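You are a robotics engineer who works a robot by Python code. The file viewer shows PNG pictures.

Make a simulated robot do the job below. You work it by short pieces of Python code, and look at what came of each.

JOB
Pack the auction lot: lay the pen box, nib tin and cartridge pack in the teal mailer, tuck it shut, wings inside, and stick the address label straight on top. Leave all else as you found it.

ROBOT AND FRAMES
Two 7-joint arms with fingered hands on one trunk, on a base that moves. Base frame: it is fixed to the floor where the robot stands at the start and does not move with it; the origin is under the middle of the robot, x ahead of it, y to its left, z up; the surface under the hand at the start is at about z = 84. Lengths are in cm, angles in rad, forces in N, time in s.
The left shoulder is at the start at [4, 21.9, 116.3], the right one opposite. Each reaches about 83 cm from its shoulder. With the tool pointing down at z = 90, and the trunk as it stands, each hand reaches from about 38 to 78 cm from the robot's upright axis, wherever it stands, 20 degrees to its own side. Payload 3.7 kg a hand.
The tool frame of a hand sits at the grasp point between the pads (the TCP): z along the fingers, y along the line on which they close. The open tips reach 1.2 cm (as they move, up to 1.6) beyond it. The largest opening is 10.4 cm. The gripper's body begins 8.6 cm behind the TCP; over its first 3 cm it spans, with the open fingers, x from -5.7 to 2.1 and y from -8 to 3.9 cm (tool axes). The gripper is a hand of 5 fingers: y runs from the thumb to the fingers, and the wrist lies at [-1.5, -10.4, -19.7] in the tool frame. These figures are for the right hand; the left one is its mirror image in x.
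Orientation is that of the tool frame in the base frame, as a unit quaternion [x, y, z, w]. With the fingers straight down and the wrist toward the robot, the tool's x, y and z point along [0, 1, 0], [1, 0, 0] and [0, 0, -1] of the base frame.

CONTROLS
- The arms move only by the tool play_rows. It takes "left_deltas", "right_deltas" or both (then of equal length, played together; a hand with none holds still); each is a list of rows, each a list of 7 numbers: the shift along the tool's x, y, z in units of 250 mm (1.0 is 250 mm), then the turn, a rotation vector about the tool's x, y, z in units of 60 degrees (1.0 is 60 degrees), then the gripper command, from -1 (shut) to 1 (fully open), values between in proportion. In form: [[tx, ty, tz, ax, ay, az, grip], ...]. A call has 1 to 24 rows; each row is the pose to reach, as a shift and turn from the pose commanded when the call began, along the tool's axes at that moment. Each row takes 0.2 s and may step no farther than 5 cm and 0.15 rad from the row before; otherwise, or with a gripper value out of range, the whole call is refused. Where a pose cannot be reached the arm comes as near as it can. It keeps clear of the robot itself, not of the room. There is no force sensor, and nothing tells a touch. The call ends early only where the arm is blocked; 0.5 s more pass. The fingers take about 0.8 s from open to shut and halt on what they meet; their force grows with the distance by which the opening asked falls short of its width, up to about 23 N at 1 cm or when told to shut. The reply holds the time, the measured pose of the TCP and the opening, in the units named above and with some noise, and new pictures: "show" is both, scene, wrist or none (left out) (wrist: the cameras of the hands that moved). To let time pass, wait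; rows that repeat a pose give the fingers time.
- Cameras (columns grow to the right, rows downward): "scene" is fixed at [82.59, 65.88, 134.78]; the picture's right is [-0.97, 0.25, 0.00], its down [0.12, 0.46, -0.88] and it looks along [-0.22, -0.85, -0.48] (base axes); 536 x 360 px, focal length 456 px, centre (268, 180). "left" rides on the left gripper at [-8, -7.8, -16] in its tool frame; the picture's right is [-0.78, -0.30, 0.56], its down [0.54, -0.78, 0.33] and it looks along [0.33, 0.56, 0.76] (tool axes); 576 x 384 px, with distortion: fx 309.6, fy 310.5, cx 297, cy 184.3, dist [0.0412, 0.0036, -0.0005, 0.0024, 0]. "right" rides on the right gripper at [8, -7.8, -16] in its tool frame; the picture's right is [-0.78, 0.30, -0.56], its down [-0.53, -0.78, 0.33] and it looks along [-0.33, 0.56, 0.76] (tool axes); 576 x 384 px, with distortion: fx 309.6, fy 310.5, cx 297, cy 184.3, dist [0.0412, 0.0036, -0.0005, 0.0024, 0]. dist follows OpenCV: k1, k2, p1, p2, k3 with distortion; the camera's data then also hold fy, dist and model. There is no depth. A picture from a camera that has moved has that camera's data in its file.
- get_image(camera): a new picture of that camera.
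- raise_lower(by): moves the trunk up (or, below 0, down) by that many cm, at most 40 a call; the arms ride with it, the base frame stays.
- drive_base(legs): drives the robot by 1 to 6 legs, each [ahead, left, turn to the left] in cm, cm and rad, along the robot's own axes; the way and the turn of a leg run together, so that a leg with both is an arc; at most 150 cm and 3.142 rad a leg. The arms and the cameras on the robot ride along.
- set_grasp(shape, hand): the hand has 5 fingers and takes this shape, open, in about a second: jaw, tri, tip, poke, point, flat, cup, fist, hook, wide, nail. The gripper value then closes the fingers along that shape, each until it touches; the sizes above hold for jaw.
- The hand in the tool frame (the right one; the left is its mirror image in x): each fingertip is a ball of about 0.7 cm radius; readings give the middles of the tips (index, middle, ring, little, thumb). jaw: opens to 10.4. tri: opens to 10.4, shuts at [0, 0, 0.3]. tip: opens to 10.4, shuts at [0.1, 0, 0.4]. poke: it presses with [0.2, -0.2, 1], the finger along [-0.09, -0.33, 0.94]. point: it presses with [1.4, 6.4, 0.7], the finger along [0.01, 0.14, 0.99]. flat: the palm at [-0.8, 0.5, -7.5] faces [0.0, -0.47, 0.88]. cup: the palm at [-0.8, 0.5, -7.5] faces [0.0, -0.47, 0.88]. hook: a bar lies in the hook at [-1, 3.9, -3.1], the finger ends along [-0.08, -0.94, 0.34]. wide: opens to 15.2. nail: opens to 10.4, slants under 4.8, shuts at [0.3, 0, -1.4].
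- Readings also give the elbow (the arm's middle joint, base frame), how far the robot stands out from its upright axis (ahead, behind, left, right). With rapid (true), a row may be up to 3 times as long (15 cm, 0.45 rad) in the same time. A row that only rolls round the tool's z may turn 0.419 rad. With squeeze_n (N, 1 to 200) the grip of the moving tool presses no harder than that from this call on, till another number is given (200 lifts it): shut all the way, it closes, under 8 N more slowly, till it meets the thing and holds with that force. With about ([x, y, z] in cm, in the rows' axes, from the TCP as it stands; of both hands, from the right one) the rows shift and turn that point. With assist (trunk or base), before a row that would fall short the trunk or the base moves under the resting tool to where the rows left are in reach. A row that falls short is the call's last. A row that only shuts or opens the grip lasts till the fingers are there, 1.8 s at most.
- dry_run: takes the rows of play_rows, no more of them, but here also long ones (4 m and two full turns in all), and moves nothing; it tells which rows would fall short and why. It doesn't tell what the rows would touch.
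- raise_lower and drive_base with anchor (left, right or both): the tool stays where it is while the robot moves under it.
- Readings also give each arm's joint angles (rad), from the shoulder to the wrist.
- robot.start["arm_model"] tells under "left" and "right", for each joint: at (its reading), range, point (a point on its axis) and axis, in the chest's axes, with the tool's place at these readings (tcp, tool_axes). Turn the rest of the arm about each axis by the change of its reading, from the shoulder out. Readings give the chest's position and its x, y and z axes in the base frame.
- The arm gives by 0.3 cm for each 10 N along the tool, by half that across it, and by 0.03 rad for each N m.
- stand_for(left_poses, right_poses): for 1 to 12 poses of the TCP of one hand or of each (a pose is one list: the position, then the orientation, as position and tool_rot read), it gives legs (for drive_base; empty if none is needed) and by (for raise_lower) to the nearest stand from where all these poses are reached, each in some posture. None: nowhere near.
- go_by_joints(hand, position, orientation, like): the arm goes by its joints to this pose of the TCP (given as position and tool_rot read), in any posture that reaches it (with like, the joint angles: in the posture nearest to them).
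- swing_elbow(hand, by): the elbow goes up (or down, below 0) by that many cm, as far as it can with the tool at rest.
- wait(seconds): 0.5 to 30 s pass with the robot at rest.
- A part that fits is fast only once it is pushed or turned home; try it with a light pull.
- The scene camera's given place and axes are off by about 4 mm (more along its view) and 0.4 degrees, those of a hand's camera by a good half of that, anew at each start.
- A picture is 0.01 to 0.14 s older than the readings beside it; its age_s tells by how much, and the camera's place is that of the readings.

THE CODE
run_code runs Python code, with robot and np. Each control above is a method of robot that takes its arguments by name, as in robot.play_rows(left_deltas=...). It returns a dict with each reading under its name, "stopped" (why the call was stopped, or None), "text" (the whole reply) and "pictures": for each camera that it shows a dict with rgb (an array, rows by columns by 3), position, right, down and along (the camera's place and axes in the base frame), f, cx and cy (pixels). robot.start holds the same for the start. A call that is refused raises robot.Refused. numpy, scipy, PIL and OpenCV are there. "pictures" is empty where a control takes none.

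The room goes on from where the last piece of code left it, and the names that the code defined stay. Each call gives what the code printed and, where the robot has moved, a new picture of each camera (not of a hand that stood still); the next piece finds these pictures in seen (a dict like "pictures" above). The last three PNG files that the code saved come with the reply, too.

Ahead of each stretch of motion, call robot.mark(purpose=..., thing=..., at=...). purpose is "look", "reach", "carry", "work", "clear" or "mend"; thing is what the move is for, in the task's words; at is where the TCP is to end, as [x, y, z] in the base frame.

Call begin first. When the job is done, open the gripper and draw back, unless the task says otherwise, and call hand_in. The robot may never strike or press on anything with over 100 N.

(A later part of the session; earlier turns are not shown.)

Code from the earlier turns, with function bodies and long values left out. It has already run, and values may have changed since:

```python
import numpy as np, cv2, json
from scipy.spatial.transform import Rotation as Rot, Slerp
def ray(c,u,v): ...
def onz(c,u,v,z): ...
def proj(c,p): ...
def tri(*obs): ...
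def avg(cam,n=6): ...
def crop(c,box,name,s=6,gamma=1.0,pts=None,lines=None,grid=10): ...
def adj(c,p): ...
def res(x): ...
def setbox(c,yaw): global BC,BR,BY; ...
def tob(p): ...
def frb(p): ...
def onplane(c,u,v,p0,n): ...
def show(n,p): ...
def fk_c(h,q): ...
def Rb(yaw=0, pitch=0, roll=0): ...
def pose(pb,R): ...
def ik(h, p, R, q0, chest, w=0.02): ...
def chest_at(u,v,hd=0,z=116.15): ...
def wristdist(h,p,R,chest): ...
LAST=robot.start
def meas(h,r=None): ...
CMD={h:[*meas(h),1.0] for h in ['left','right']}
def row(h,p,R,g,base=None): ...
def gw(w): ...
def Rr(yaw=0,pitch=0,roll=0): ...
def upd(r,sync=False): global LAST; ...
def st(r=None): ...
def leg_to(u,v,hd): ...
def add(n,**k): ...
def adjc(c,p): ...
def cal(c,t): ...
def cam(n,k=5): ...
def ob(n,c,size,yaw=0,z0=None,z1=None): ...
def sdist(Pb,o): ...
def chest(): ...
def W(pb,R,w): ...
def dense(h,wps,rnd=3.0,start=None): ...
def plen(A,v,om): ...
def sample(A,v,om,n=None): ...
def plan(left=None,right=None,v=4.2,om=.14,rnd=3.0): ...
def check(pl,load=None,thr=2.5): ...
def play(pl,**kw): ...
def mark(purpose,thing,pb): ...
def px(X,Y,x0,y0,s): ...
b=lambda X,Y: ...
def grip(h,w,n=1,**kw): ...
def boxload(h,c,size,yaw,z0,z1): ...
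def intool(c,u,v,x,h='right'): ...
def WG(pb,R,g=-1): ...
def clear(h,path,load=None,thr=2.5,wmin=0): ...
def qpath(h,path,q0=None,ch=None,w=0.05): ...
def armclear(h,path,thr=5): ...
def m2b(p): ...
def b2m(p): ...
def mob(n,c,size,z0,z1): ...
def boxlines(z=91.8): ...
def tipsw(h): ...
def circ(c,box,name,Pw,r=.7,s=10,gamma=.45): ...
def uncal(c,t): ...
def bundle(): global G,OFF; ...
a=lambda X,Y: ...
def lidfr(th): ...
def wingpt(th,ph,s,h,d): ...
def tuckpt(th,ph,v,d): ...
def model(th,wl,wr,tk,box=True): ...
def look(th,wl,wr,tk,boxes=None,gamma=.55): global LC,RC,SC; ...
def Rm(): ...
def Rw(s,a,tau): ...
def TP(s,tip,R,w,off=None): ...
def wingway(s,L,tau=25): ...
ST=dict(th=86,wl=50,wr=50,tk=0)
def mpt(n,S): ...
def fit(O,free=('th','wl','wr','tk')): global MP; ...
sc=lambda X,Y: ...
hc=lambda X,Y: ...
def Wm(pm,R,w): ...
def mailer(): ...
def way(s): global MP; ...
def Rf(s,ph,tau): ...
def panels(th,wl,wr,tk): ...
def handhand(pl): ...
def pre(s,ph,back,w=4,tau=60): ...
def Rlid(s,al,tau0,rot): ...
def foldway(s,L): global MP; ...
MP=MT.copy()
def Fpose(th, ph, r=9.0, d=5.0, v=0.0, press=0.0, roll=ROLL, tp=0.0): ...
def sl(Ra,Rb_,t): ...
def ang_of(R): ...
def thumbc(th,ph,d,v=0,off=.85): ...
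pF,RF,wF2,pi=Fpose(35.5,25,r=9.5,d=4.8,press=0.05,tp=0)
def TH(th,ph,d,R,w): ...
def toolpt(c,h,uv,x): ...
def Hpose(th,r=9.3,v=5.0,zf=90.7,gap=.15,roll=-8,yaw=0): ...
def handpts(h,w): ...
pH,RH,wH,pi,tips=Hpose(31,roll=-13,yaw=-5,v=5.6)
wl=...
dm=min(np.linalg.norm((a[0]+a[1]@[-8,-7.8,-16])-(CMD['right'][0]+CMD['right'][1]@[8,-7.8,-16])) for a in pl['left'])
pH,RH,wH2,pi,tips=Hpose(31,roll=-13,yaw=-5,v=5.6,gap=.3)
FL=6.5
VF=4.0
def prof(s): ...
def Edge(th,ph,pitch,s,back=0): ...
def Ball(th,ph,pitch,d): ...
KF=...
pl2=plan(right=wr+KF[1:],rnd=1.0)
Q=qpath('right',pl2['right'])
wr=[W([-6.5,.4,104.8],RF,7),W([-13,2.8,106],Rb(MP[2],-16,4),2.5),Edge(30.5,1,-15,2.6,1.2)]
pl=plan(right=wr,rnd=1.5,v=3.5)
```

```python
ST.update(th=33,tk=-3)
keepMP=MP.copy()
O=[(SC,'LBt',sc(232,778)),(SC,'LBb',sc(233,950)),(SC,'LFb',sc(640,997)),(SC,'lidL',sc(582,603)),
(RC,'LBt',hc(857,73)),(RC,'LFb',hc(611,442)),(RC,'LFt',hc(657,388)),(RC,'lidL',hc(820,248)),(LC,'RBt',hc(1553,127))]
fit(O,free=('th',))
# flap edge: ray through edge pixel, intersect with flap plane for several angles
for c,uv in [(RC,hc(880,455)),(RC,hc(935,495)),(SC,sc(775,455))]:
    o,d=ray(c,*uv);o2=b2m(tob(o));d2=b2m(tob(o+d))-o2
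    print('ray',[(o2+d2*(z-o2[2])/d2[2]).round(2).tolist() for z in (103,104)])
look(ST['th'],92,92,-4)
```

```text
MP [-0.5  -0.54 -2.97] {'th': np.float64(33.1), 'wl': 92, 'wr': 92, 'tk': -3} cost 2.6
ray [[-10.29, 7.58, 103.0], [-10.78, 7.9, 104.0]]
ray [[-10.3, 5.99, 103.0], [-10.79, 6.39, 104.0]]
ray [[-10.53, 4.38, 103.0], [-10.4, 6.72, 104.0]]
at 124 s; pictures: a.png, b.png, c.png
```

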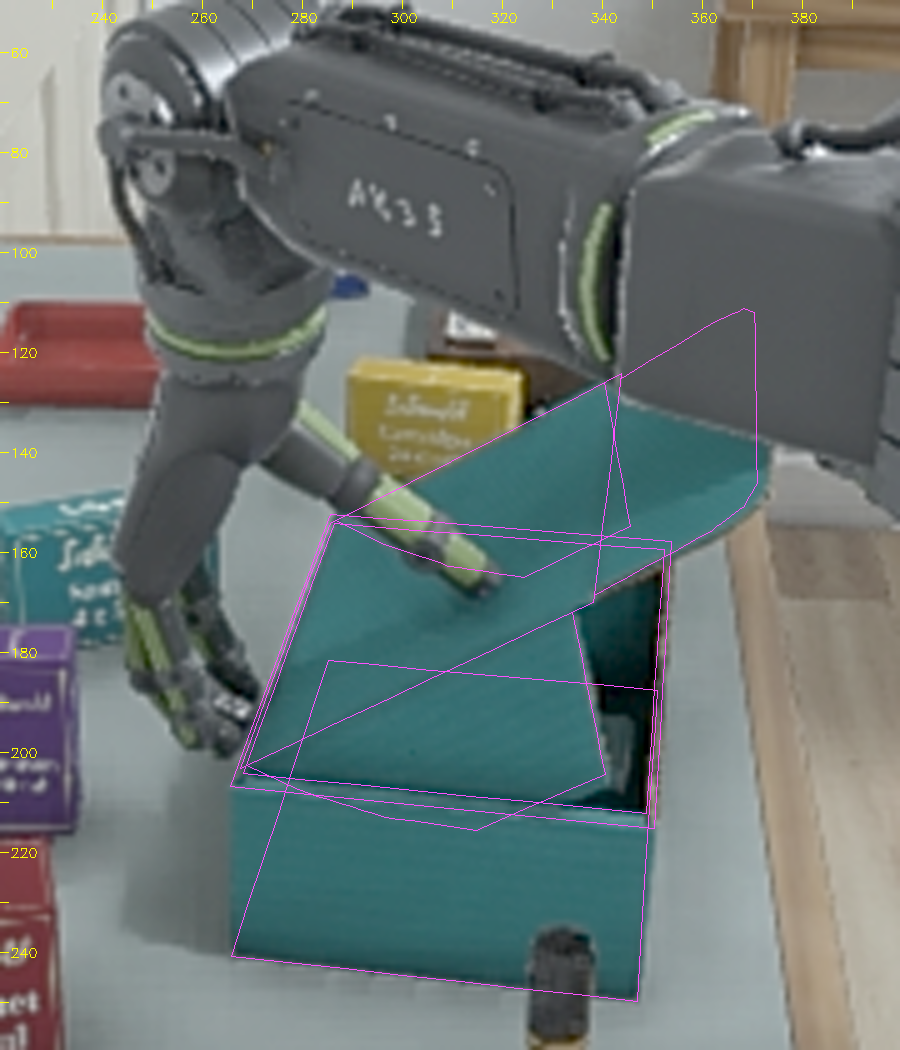

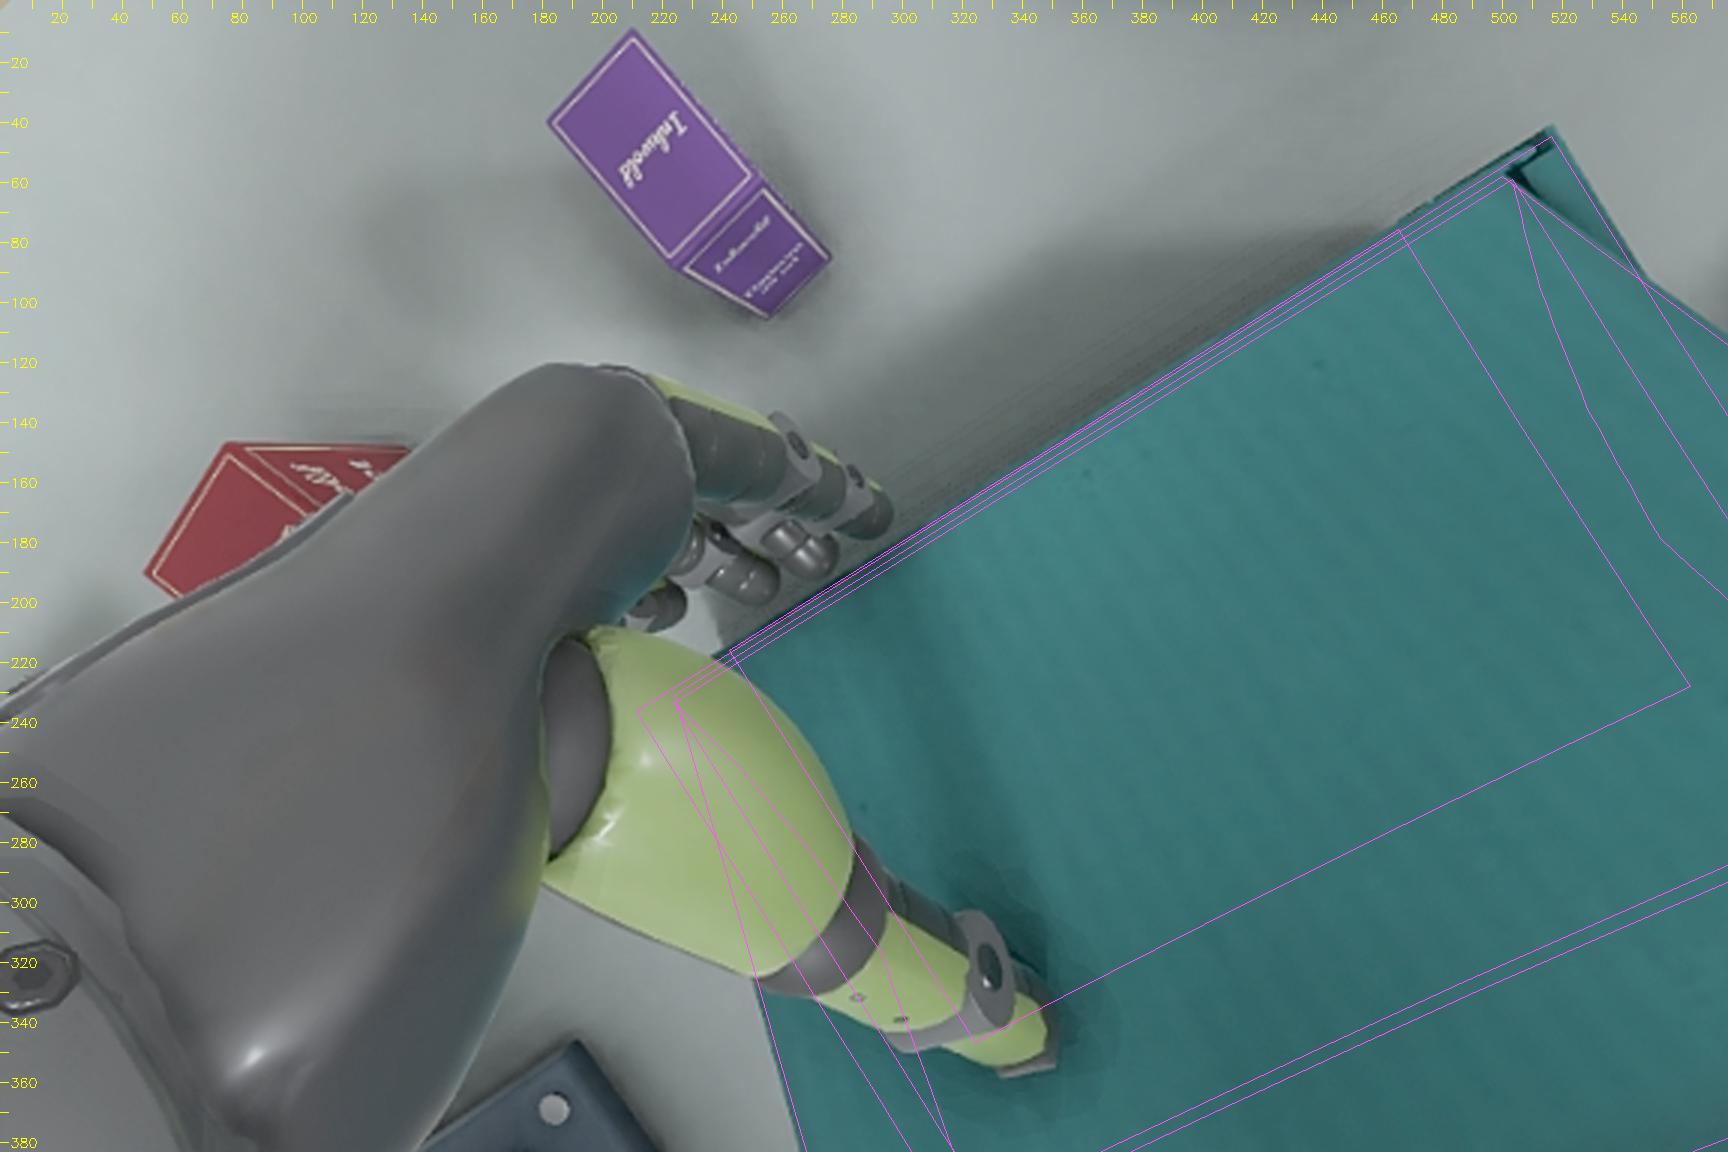

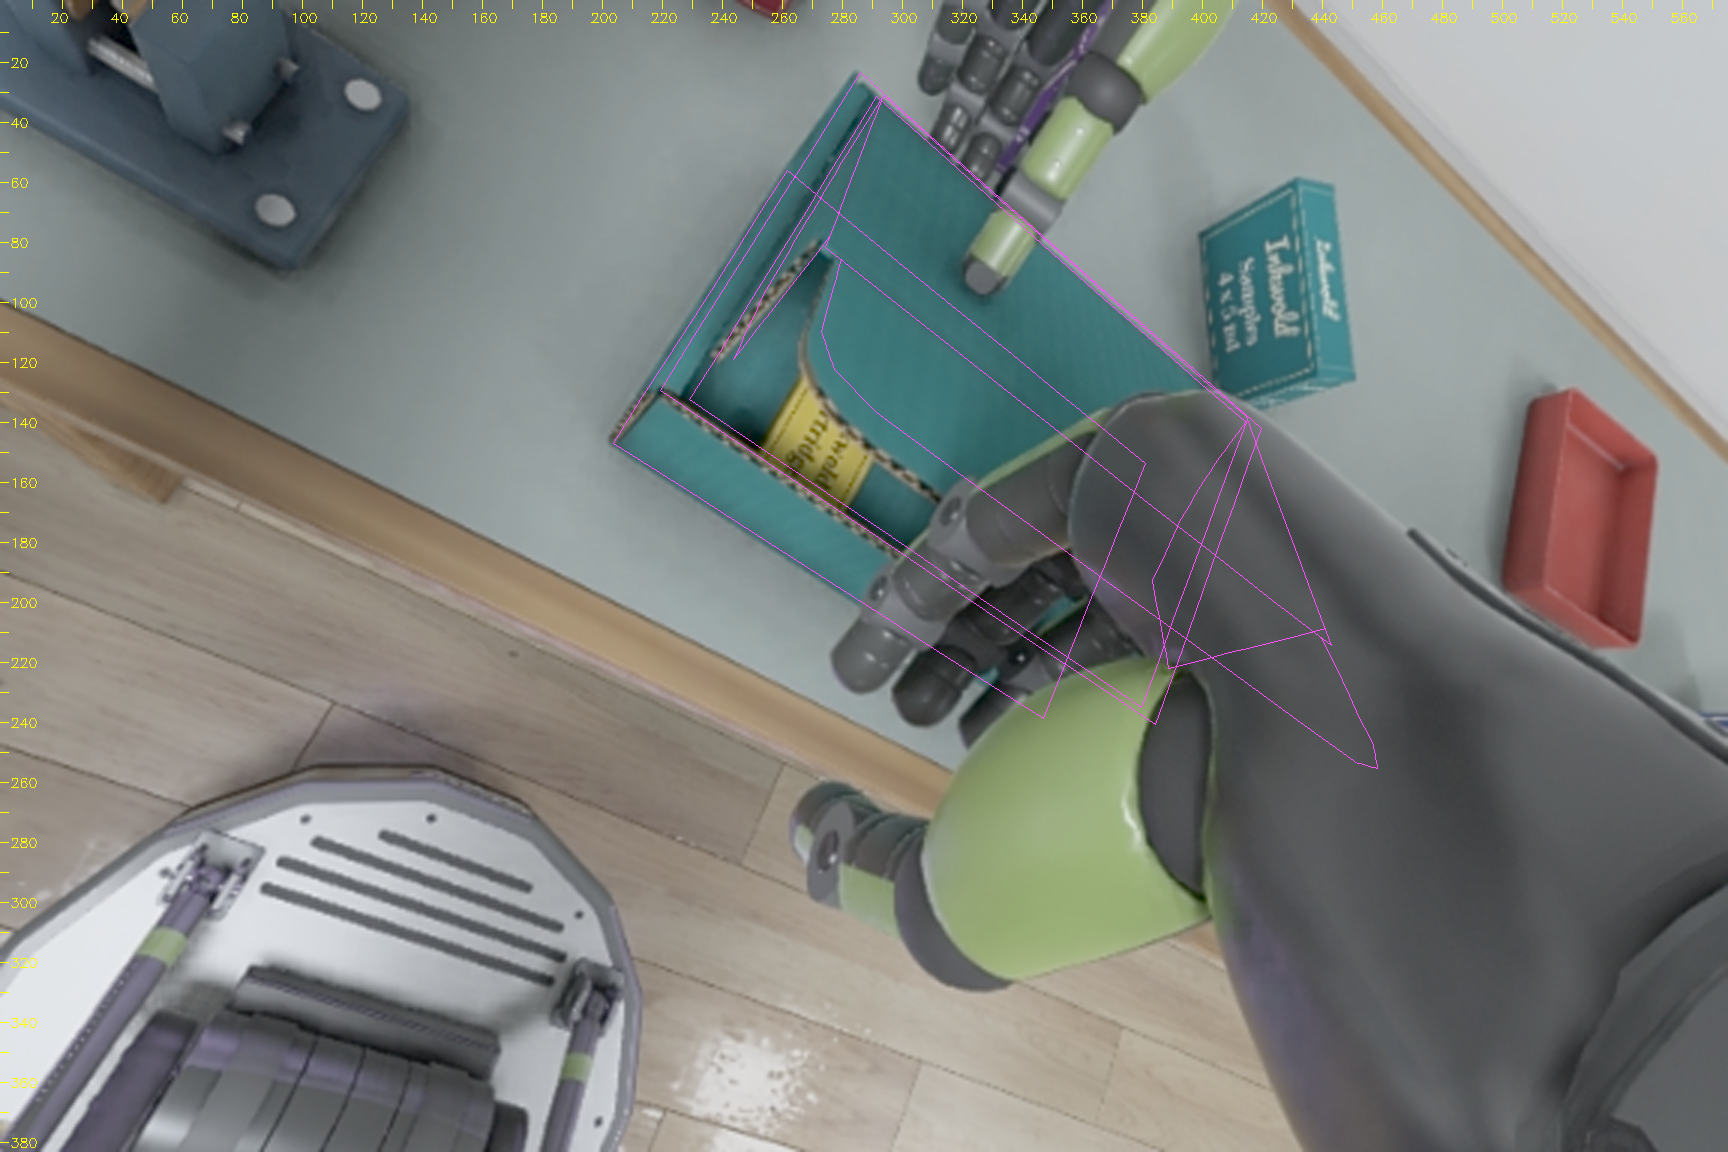

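```python
FL=6.6
TO=[(10,0),(10,4.9),(9.5,6.1),(8.3,6.6),(-8.3,6.6),(-9.5,6.1),(-10,4.9),(-10,0)]
def du(k,x,z=0): return (k[0]+Rm()@np.array([x,0,z]),k[1],k[2])
KF=[Edge(33,1,-19,1.4,.5),Edge(31,10,-17,2.2),du(Edge(30.5,28,-8,2.6),.15),du(Edge(31,46,3,2.6),.3),du(Edge(31,62,12,2.3),.35)]
for k in KF: print(b2m(tob(k[0])), b2m(tob(k[0]+k[1]@[-1.1,1.65,.43])))
pl=plan(right=KF,rnd=.6,v=1.3,om=.09);check(pl,thr=1.0);handhand({'left':[CMD['left']]*len(pl['right']),'right':pl['right']})
mark('work','tuck flap of the mailer',tob(KF[-1][0]));play(pl)
print(np.array([b2m(tob(x)) for x in tipsw('left')]));print(np.array([b2m(tob(x)) for x in tipsw('right')]))
look(31,92,92,62)
```

```text
[-13.76   5.1  104.65] [-12.34   4.   103.71]
[-15.07   5.1  102.04] [-13.61   4.   101.14]
[-15.67   5.1   98.94] [-14.1    4.    98.29]
[-15.05   5.1   96.29] [-13.38   4.    95.94]
[-13.91   5.1   94.29] [-12.21   4.    94.21]
rows 13
right clear {'tuck': (-0.6, 7)}
every row is in reach
right 
hand-hand (np.float64(9.0), 12)
t 126.7 stopped None
left box [ 4.99  4.8  94.68] err [0.97 0.27 0.25] ang 1.6 w 9.47 elbow [-14.92  29.35 116.46] q [ 1.57  0.25 -1.58  1.02  1.69 -1.41  0.76]
right box [-14.76   5.37  94.33] err [-0.63  0.09  0.04] ang 0.4 w 1.62 elbow [-14.46 -18.43 121.63] q [ 1.74  0.   -1.87  2.23  0.88 -1.81  2.29]
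base [-49.84   1.24   0.  ] -0.1 chest z 116.45
[[ 9.88  4.56 91.33]
 [ 9.9   6.25 90.82]
 [ 9.94  7.89 91.01]
 [10.24  9.64 92.28]
 [ 0.53  5.94 97.53]]
[[-12.83   5.8   94.31]
 [-13.5    4.1   94.3 ]
 [-12.95   2.4   94.76]
 [-12.96   0.89  95.89]
 [-16.27   5.17  93.67]]
at 127 s; pictures: scene, right, left, a.png, b.png, c.png
```

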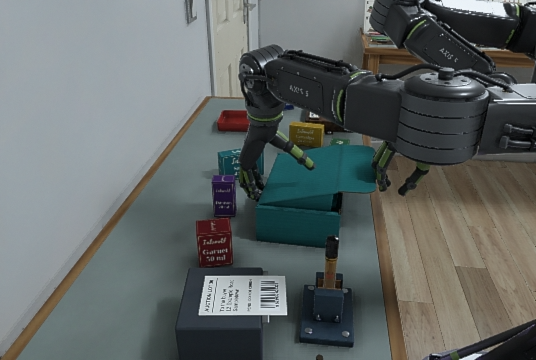

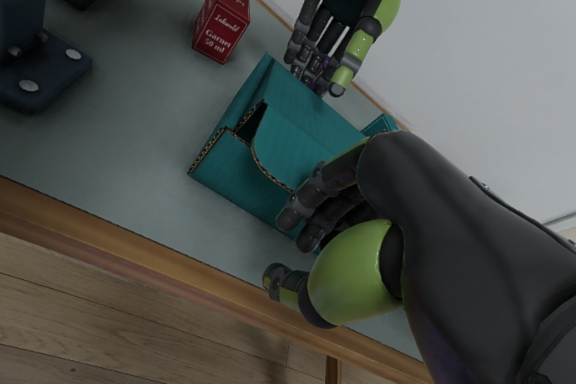

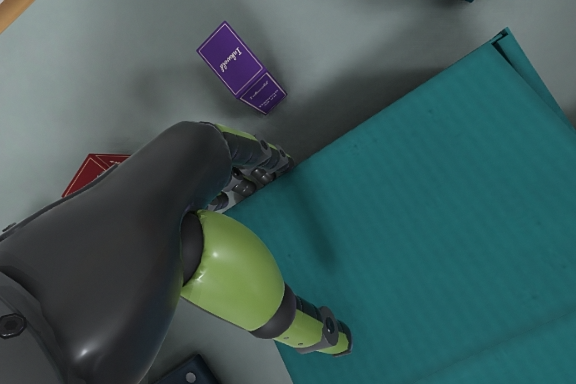

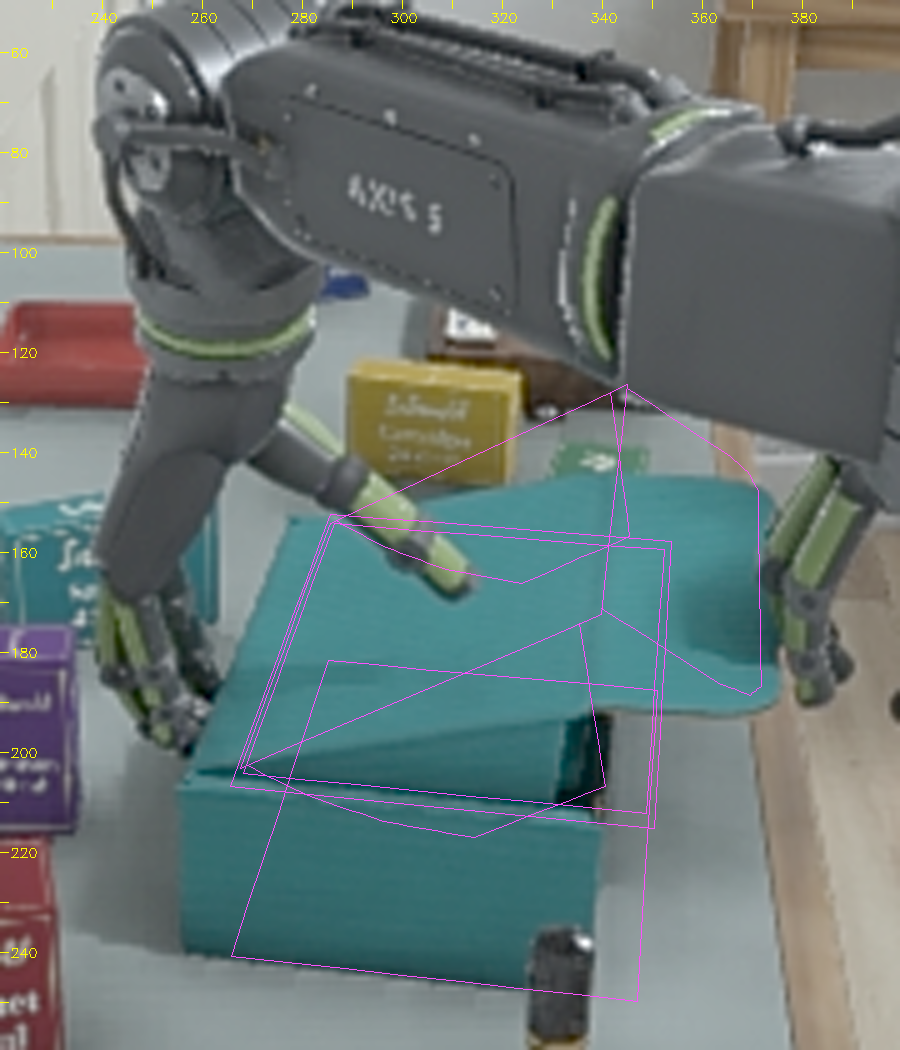

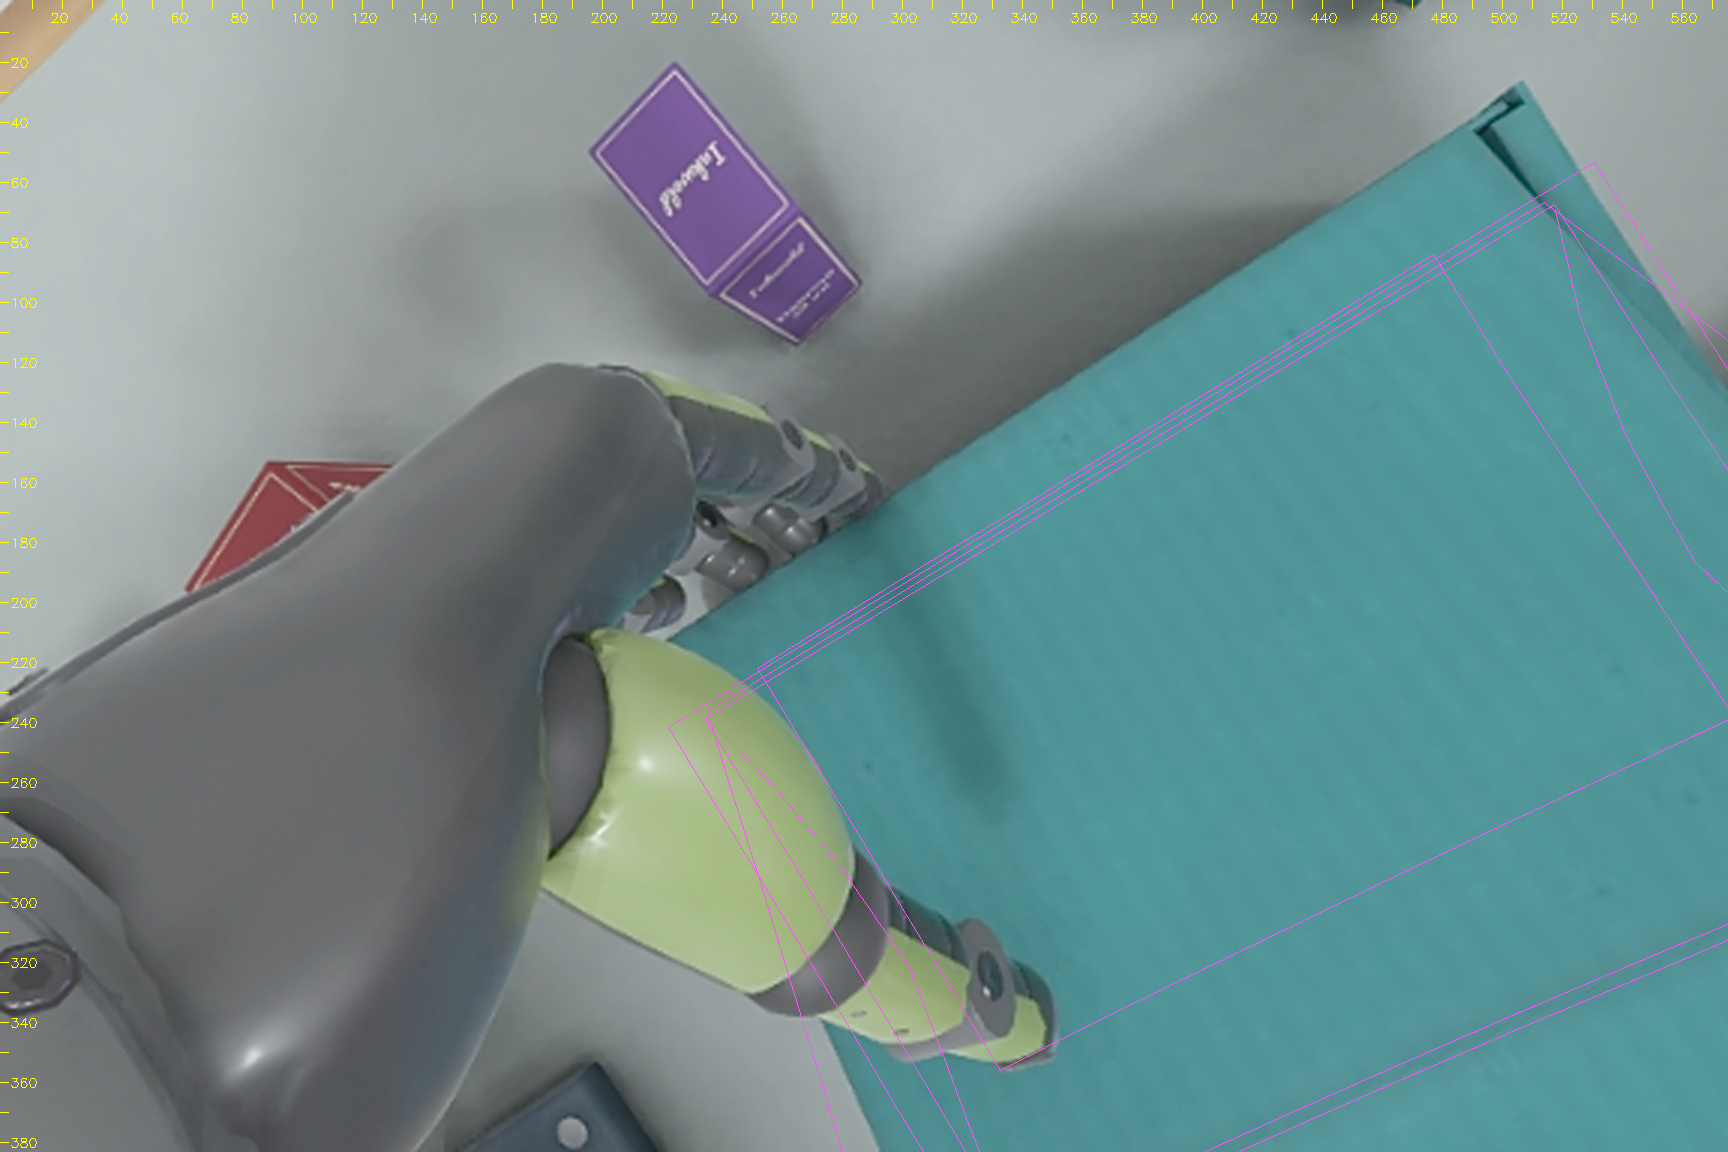

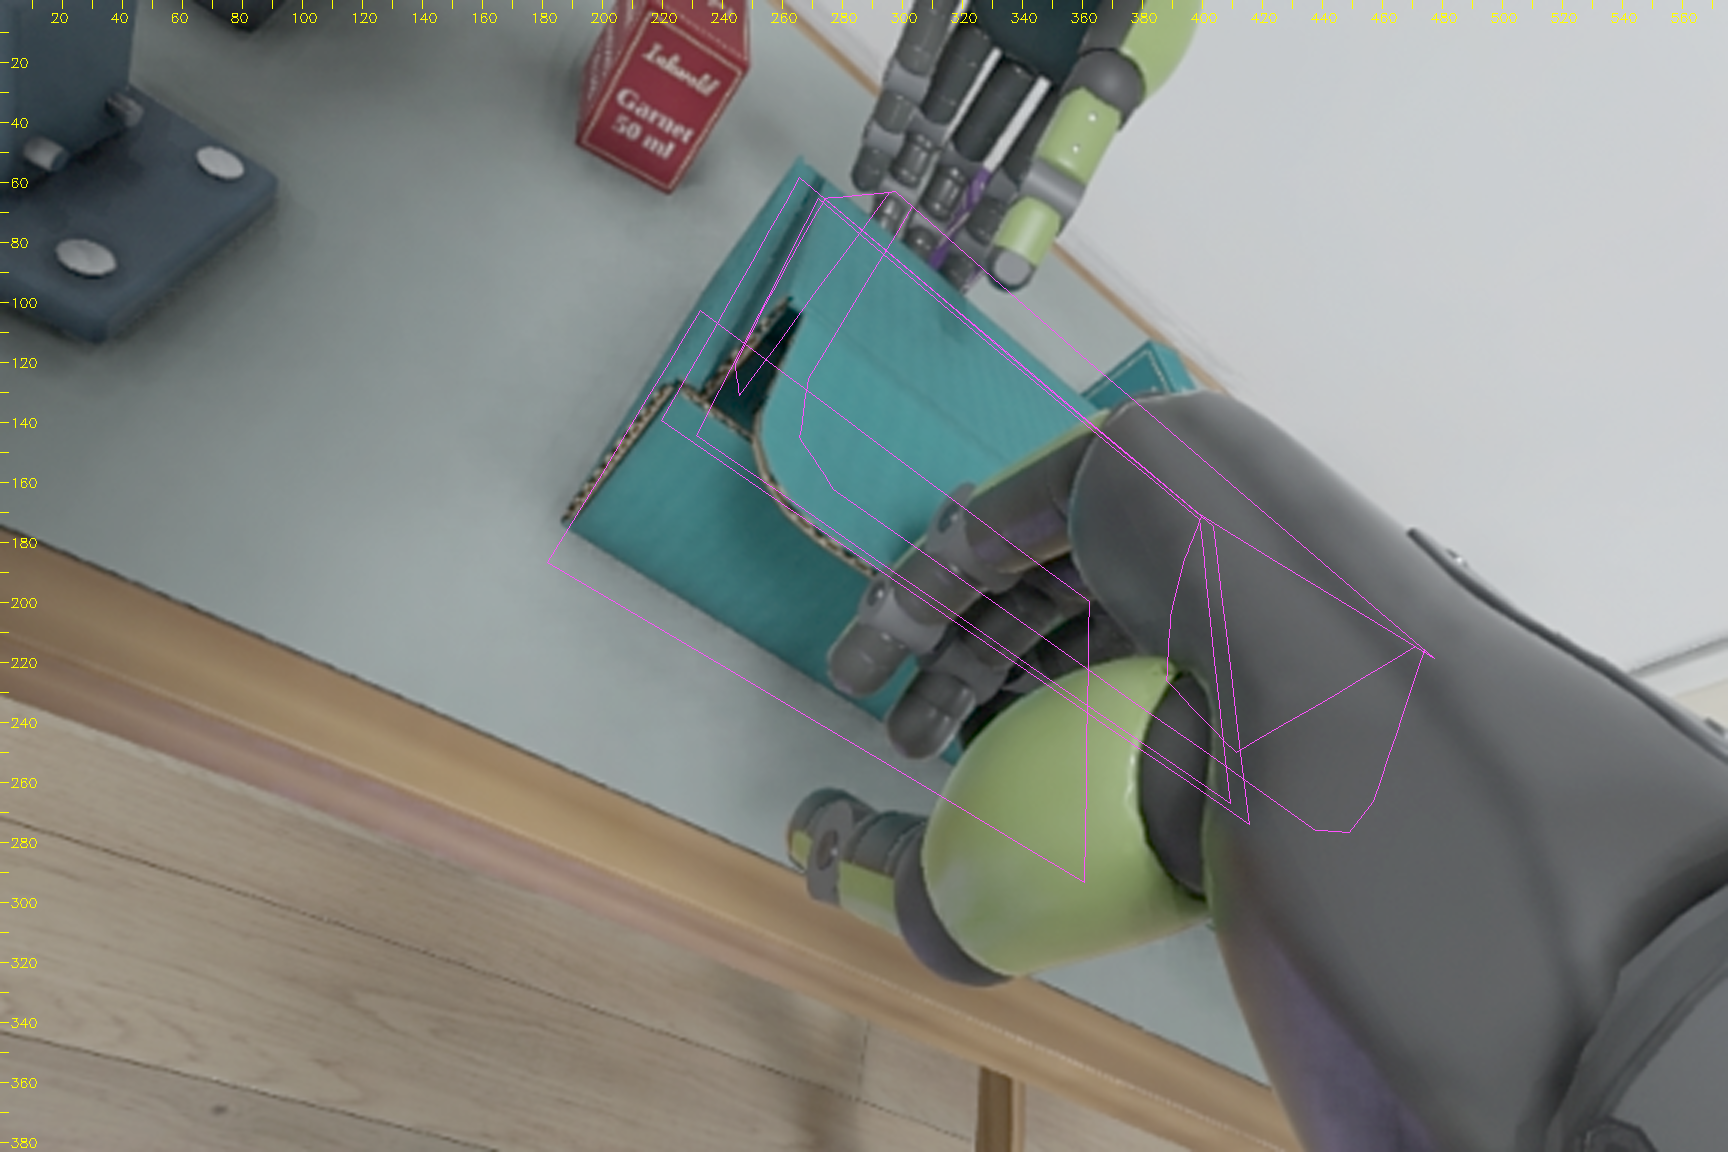

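```python
MP0=MP.copy()
ST.update(th=15,tk=17)
O=[(SC,'LBt',sc(180,785)),(SC,'LBb',sc(183,950)),(SC,'RBt',sc(290,518)),(SC,'lidL',sc(562,717)),
(RC,'LBt',hc(800,157)),(RC,'LFb',hc(563,522)),(RC,'LFt',hc(672,380)),(RC,'lidL',hc(793,298)),(LC,'RBt',hc(1523,82))]
fit(O,free=('th',))
for c,uv in [(RC,hc(820,535)),(RC,hc(870,570)),(SC,sc(778,690))]:
    o,d=ray(c,*uv);o2=b2m(tob(o));d2=b2m(tob(o+d))-o2
    print('ray',[(o2+d2*(z-o2[2])/d2[2]).round(2).tolist() for z in (95,96)])
look(ST['th'],92,92,17)
print(np.array(LAST['left_fingertips']),np.array(LAST['right_fingertips']))
```

```text
MP [ 1.37 -0.37 -2.65] {'th': np.float64(14.4), 'wl': 92, 'wr': 92, 'tk': 17} cost 4.9
ray [[-12.94, 7.66, 95.0], [-14.02, 8.08, 96.0]]
ray [[-12.97, 6.24, 95.0], [-14.05, 6.77, 96.0]]
ray [[-13.27, 6.56, 95.0], [-13.13, 8.38, 96.0]]
[[-0.61  5.81  0.23]
 [ 1.14  6.    0.33]
 [ 2.71  5.81 -0.13]
 [ 4.19  5.21 -1.62]
 [-0.01 -5.48  0.3 ]] [[ 0.64  1.68  0.38]
 [-1.06  1.02  0.26]
 [-2.76  1.65 -0.06]
 [-4.28  1.89 -1.16]
 [ 0.01 -1.82  0.28]]
at 127 s; pictures: a.png, b.png, c.png
```

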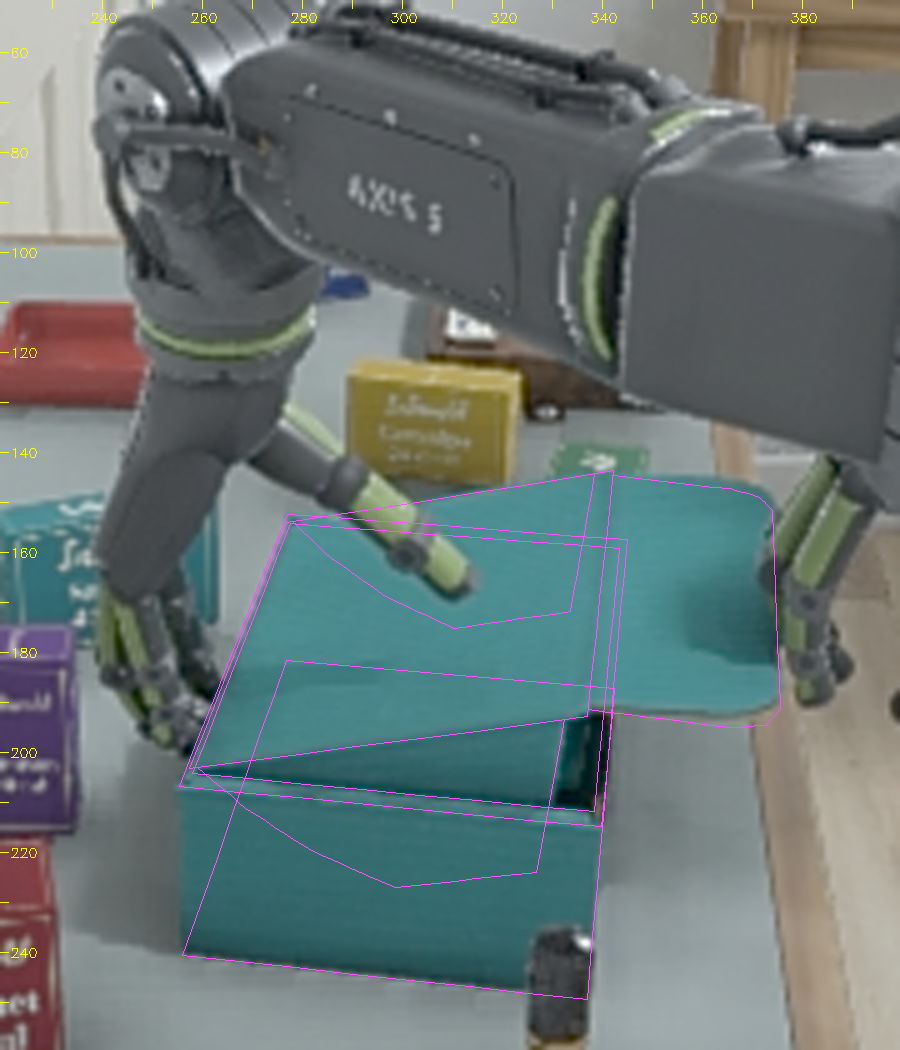

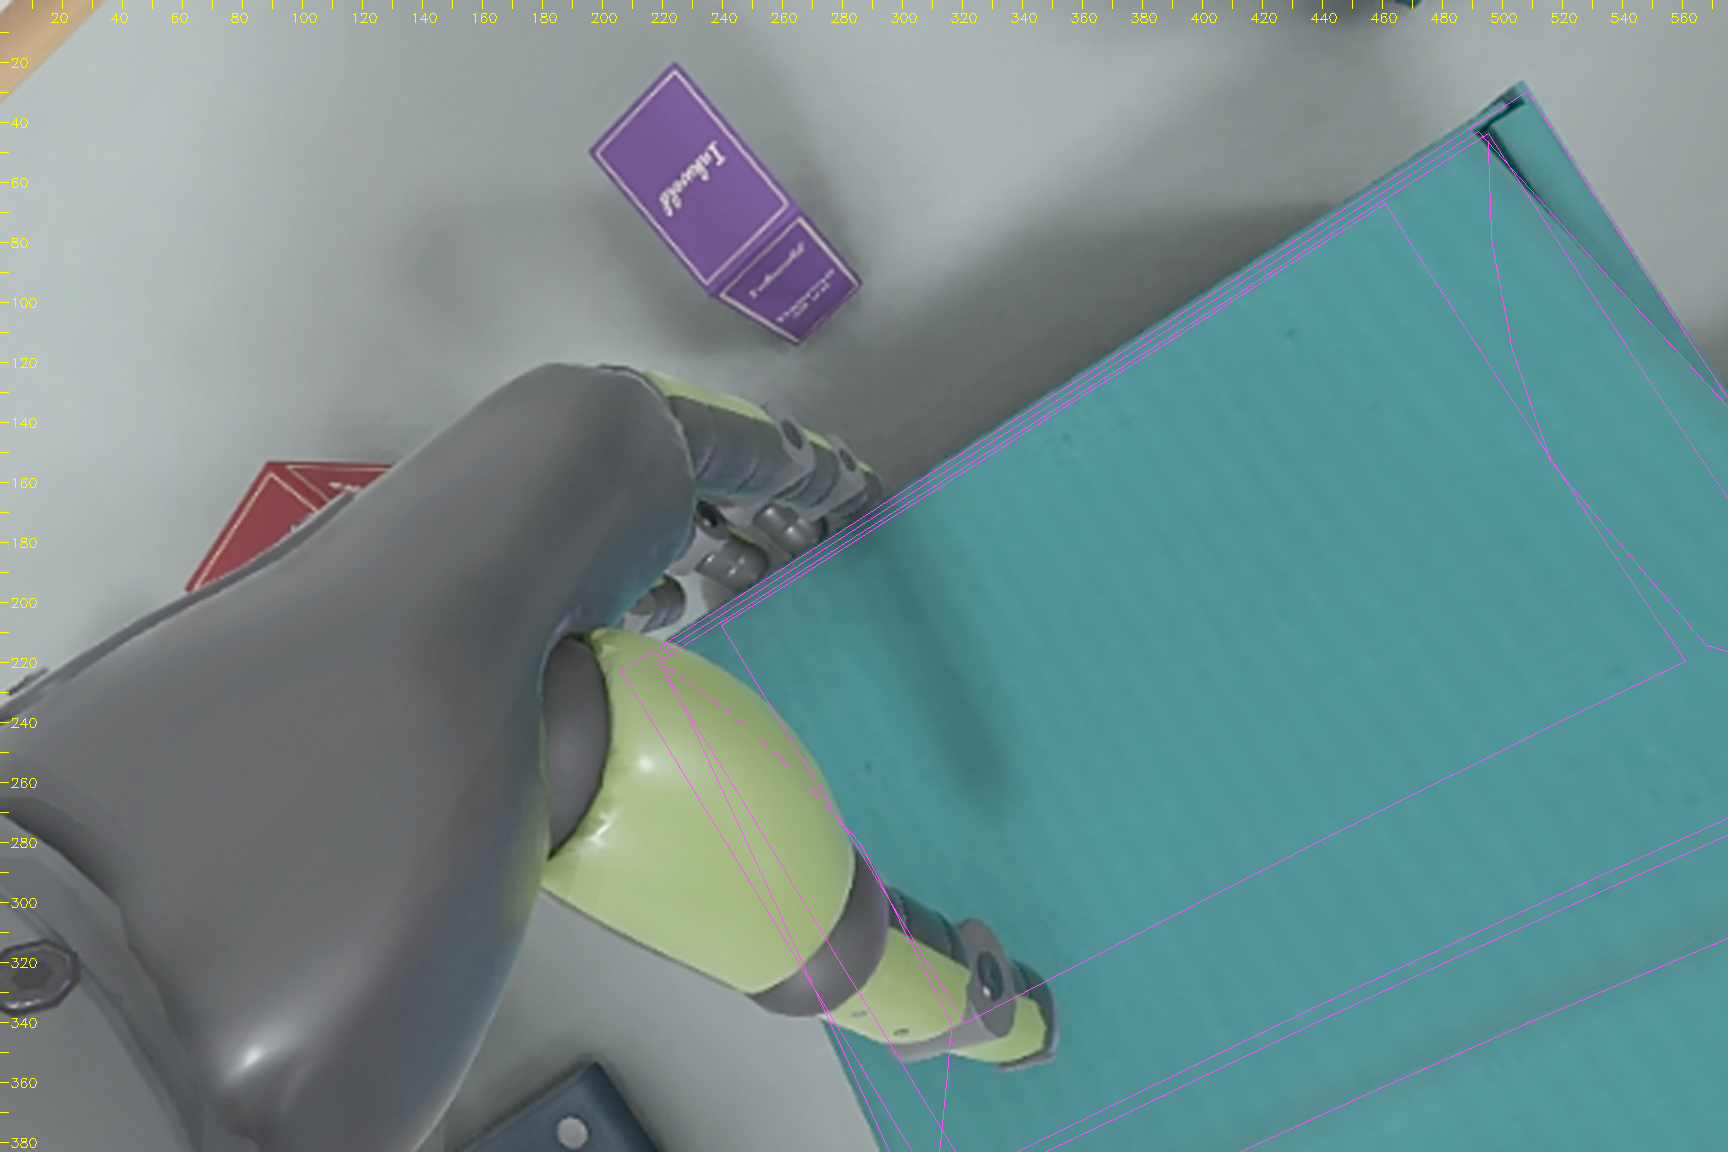

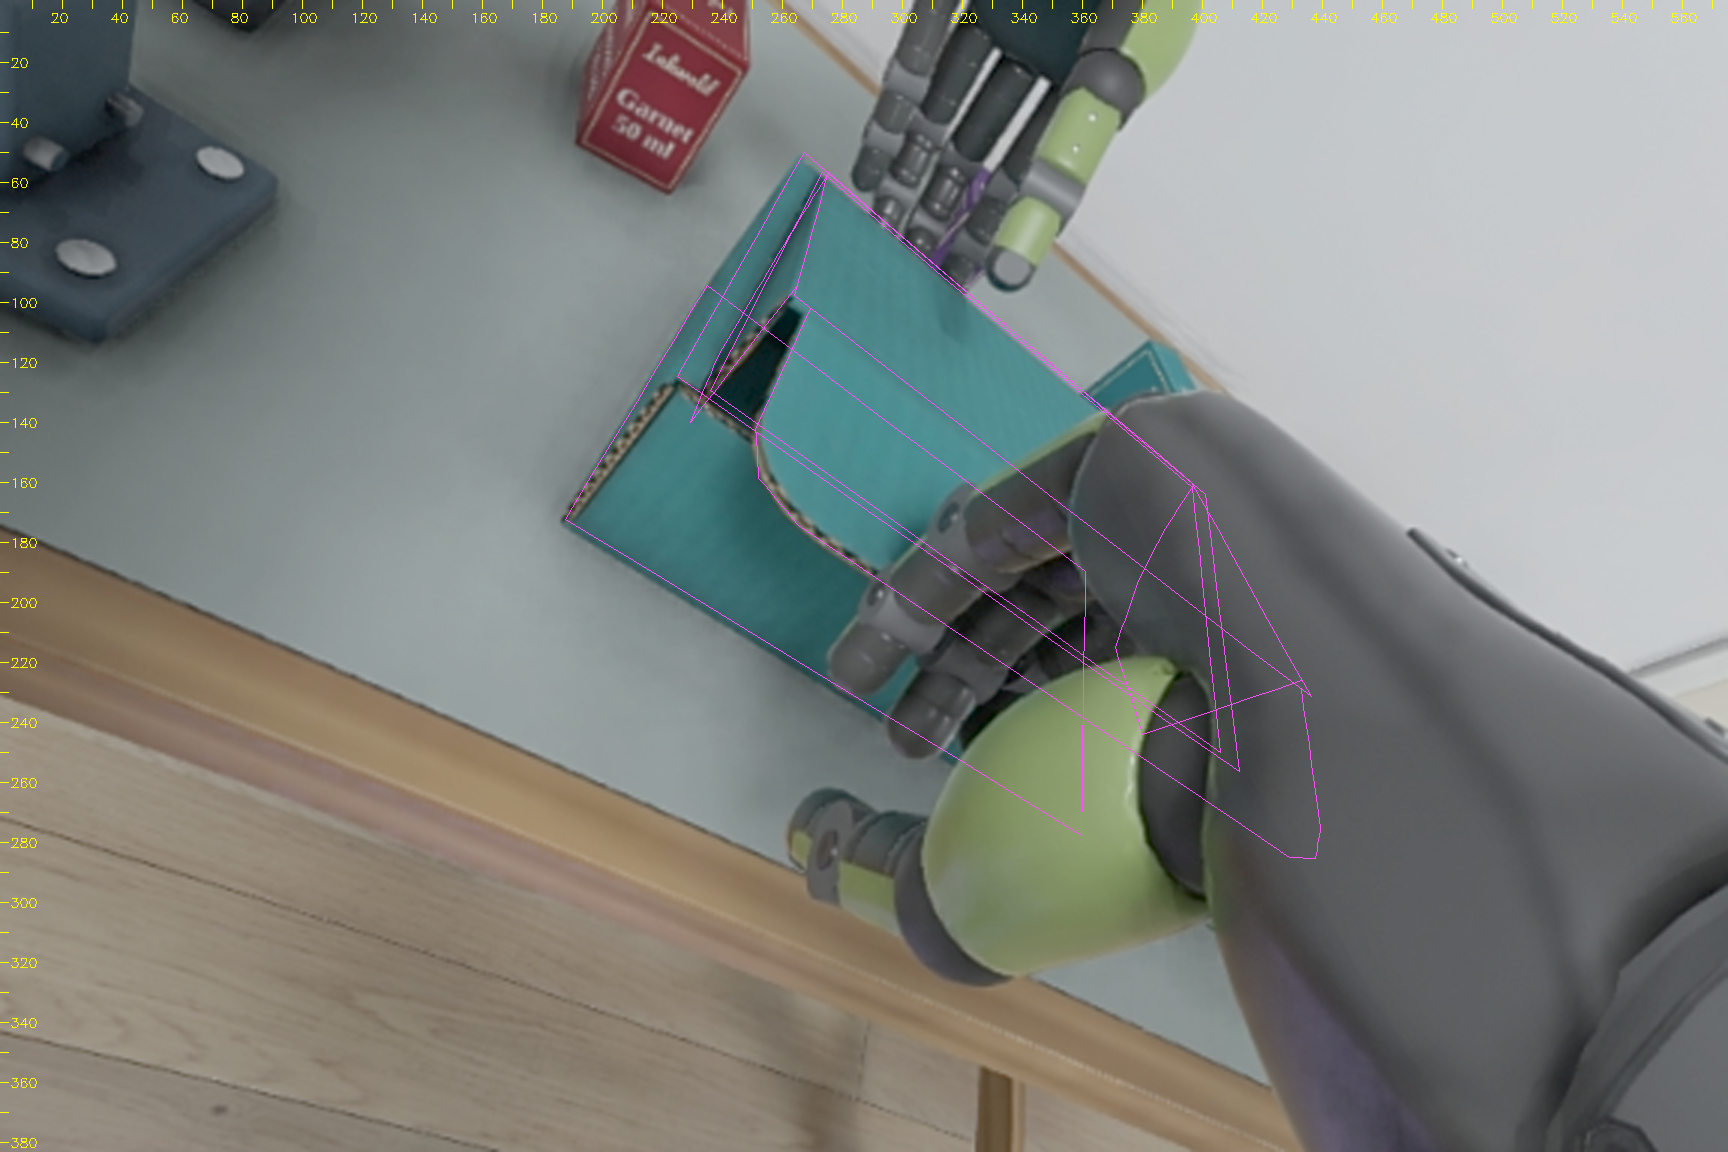

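```python
def about(h,pt_tool,dp,dpitch):
    p,R,g=CMD[h];c=p+R@np.array(pt_tool);ax=Rm()@np.array([0,-1.,0])
    R2=Rot.from_rotvec(ax*np.radians(dpitch)).as_matrix()@R
    return (c+Rm()@np.array(dp,float)-R2@np.array(pt_tool),R2,g)
k=about('right',[-1.1,3.3,-.3],[.6,0,-1.3],5)
print(ang_of(k[1]),ang_of(CMD['right'][1]))
pl=plan(right=[k],v=.6,om=.04);print(len(pl['right']))
mark('work','tuck flap of the mailer',tob(k[0]));play(pl)
print(np.array(LAST['left_fingertips']),np.array(LAST['right_fingertips']))
look(24,92,92,60)
```

```text
[-3. 17.  0.] [-3. 12. -0.]
5
t 128.2 stopped None
left box [ 4.13  4.58 94.59] err [0.11 0.05 0.16] ang 0.3 w 9.0 elbow [-14.91  29.25 116.59] q [ 1.57  0.25 -1.58  1.03  1.7  -1.43  0.76]
right box [-13.39   5.23  92.68] err [ 0.04 -0.02 -0.03] ang 0.4 w 2.07 elbow [-14.68 -17.67 120.2 ] q [ 1.71 -0.02 -1.97  2.21  0.76 -1.84  2.34]
base [-49.84   1.25   0.  ] -0.1 chest z 116.46
[[-0.54  5.26  0.44]
 [ 1.07  5.03  0.37]
 [ 2.71  5.55  0.01]
 [ 4.22  5.19 -1.67]
 [-0.01 -5.48  0.3 ]] [[ 0.64  1.68  0.38]
 [-1.11  2.25  0.57]
 [-2.67  1.84  0.08]
 [-4.28  1.89 -1.16]
 [ 0.01 -1.82  0.28]]
at 128 s; pictures: scene, right, left, a.png, b.png, c.png
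```

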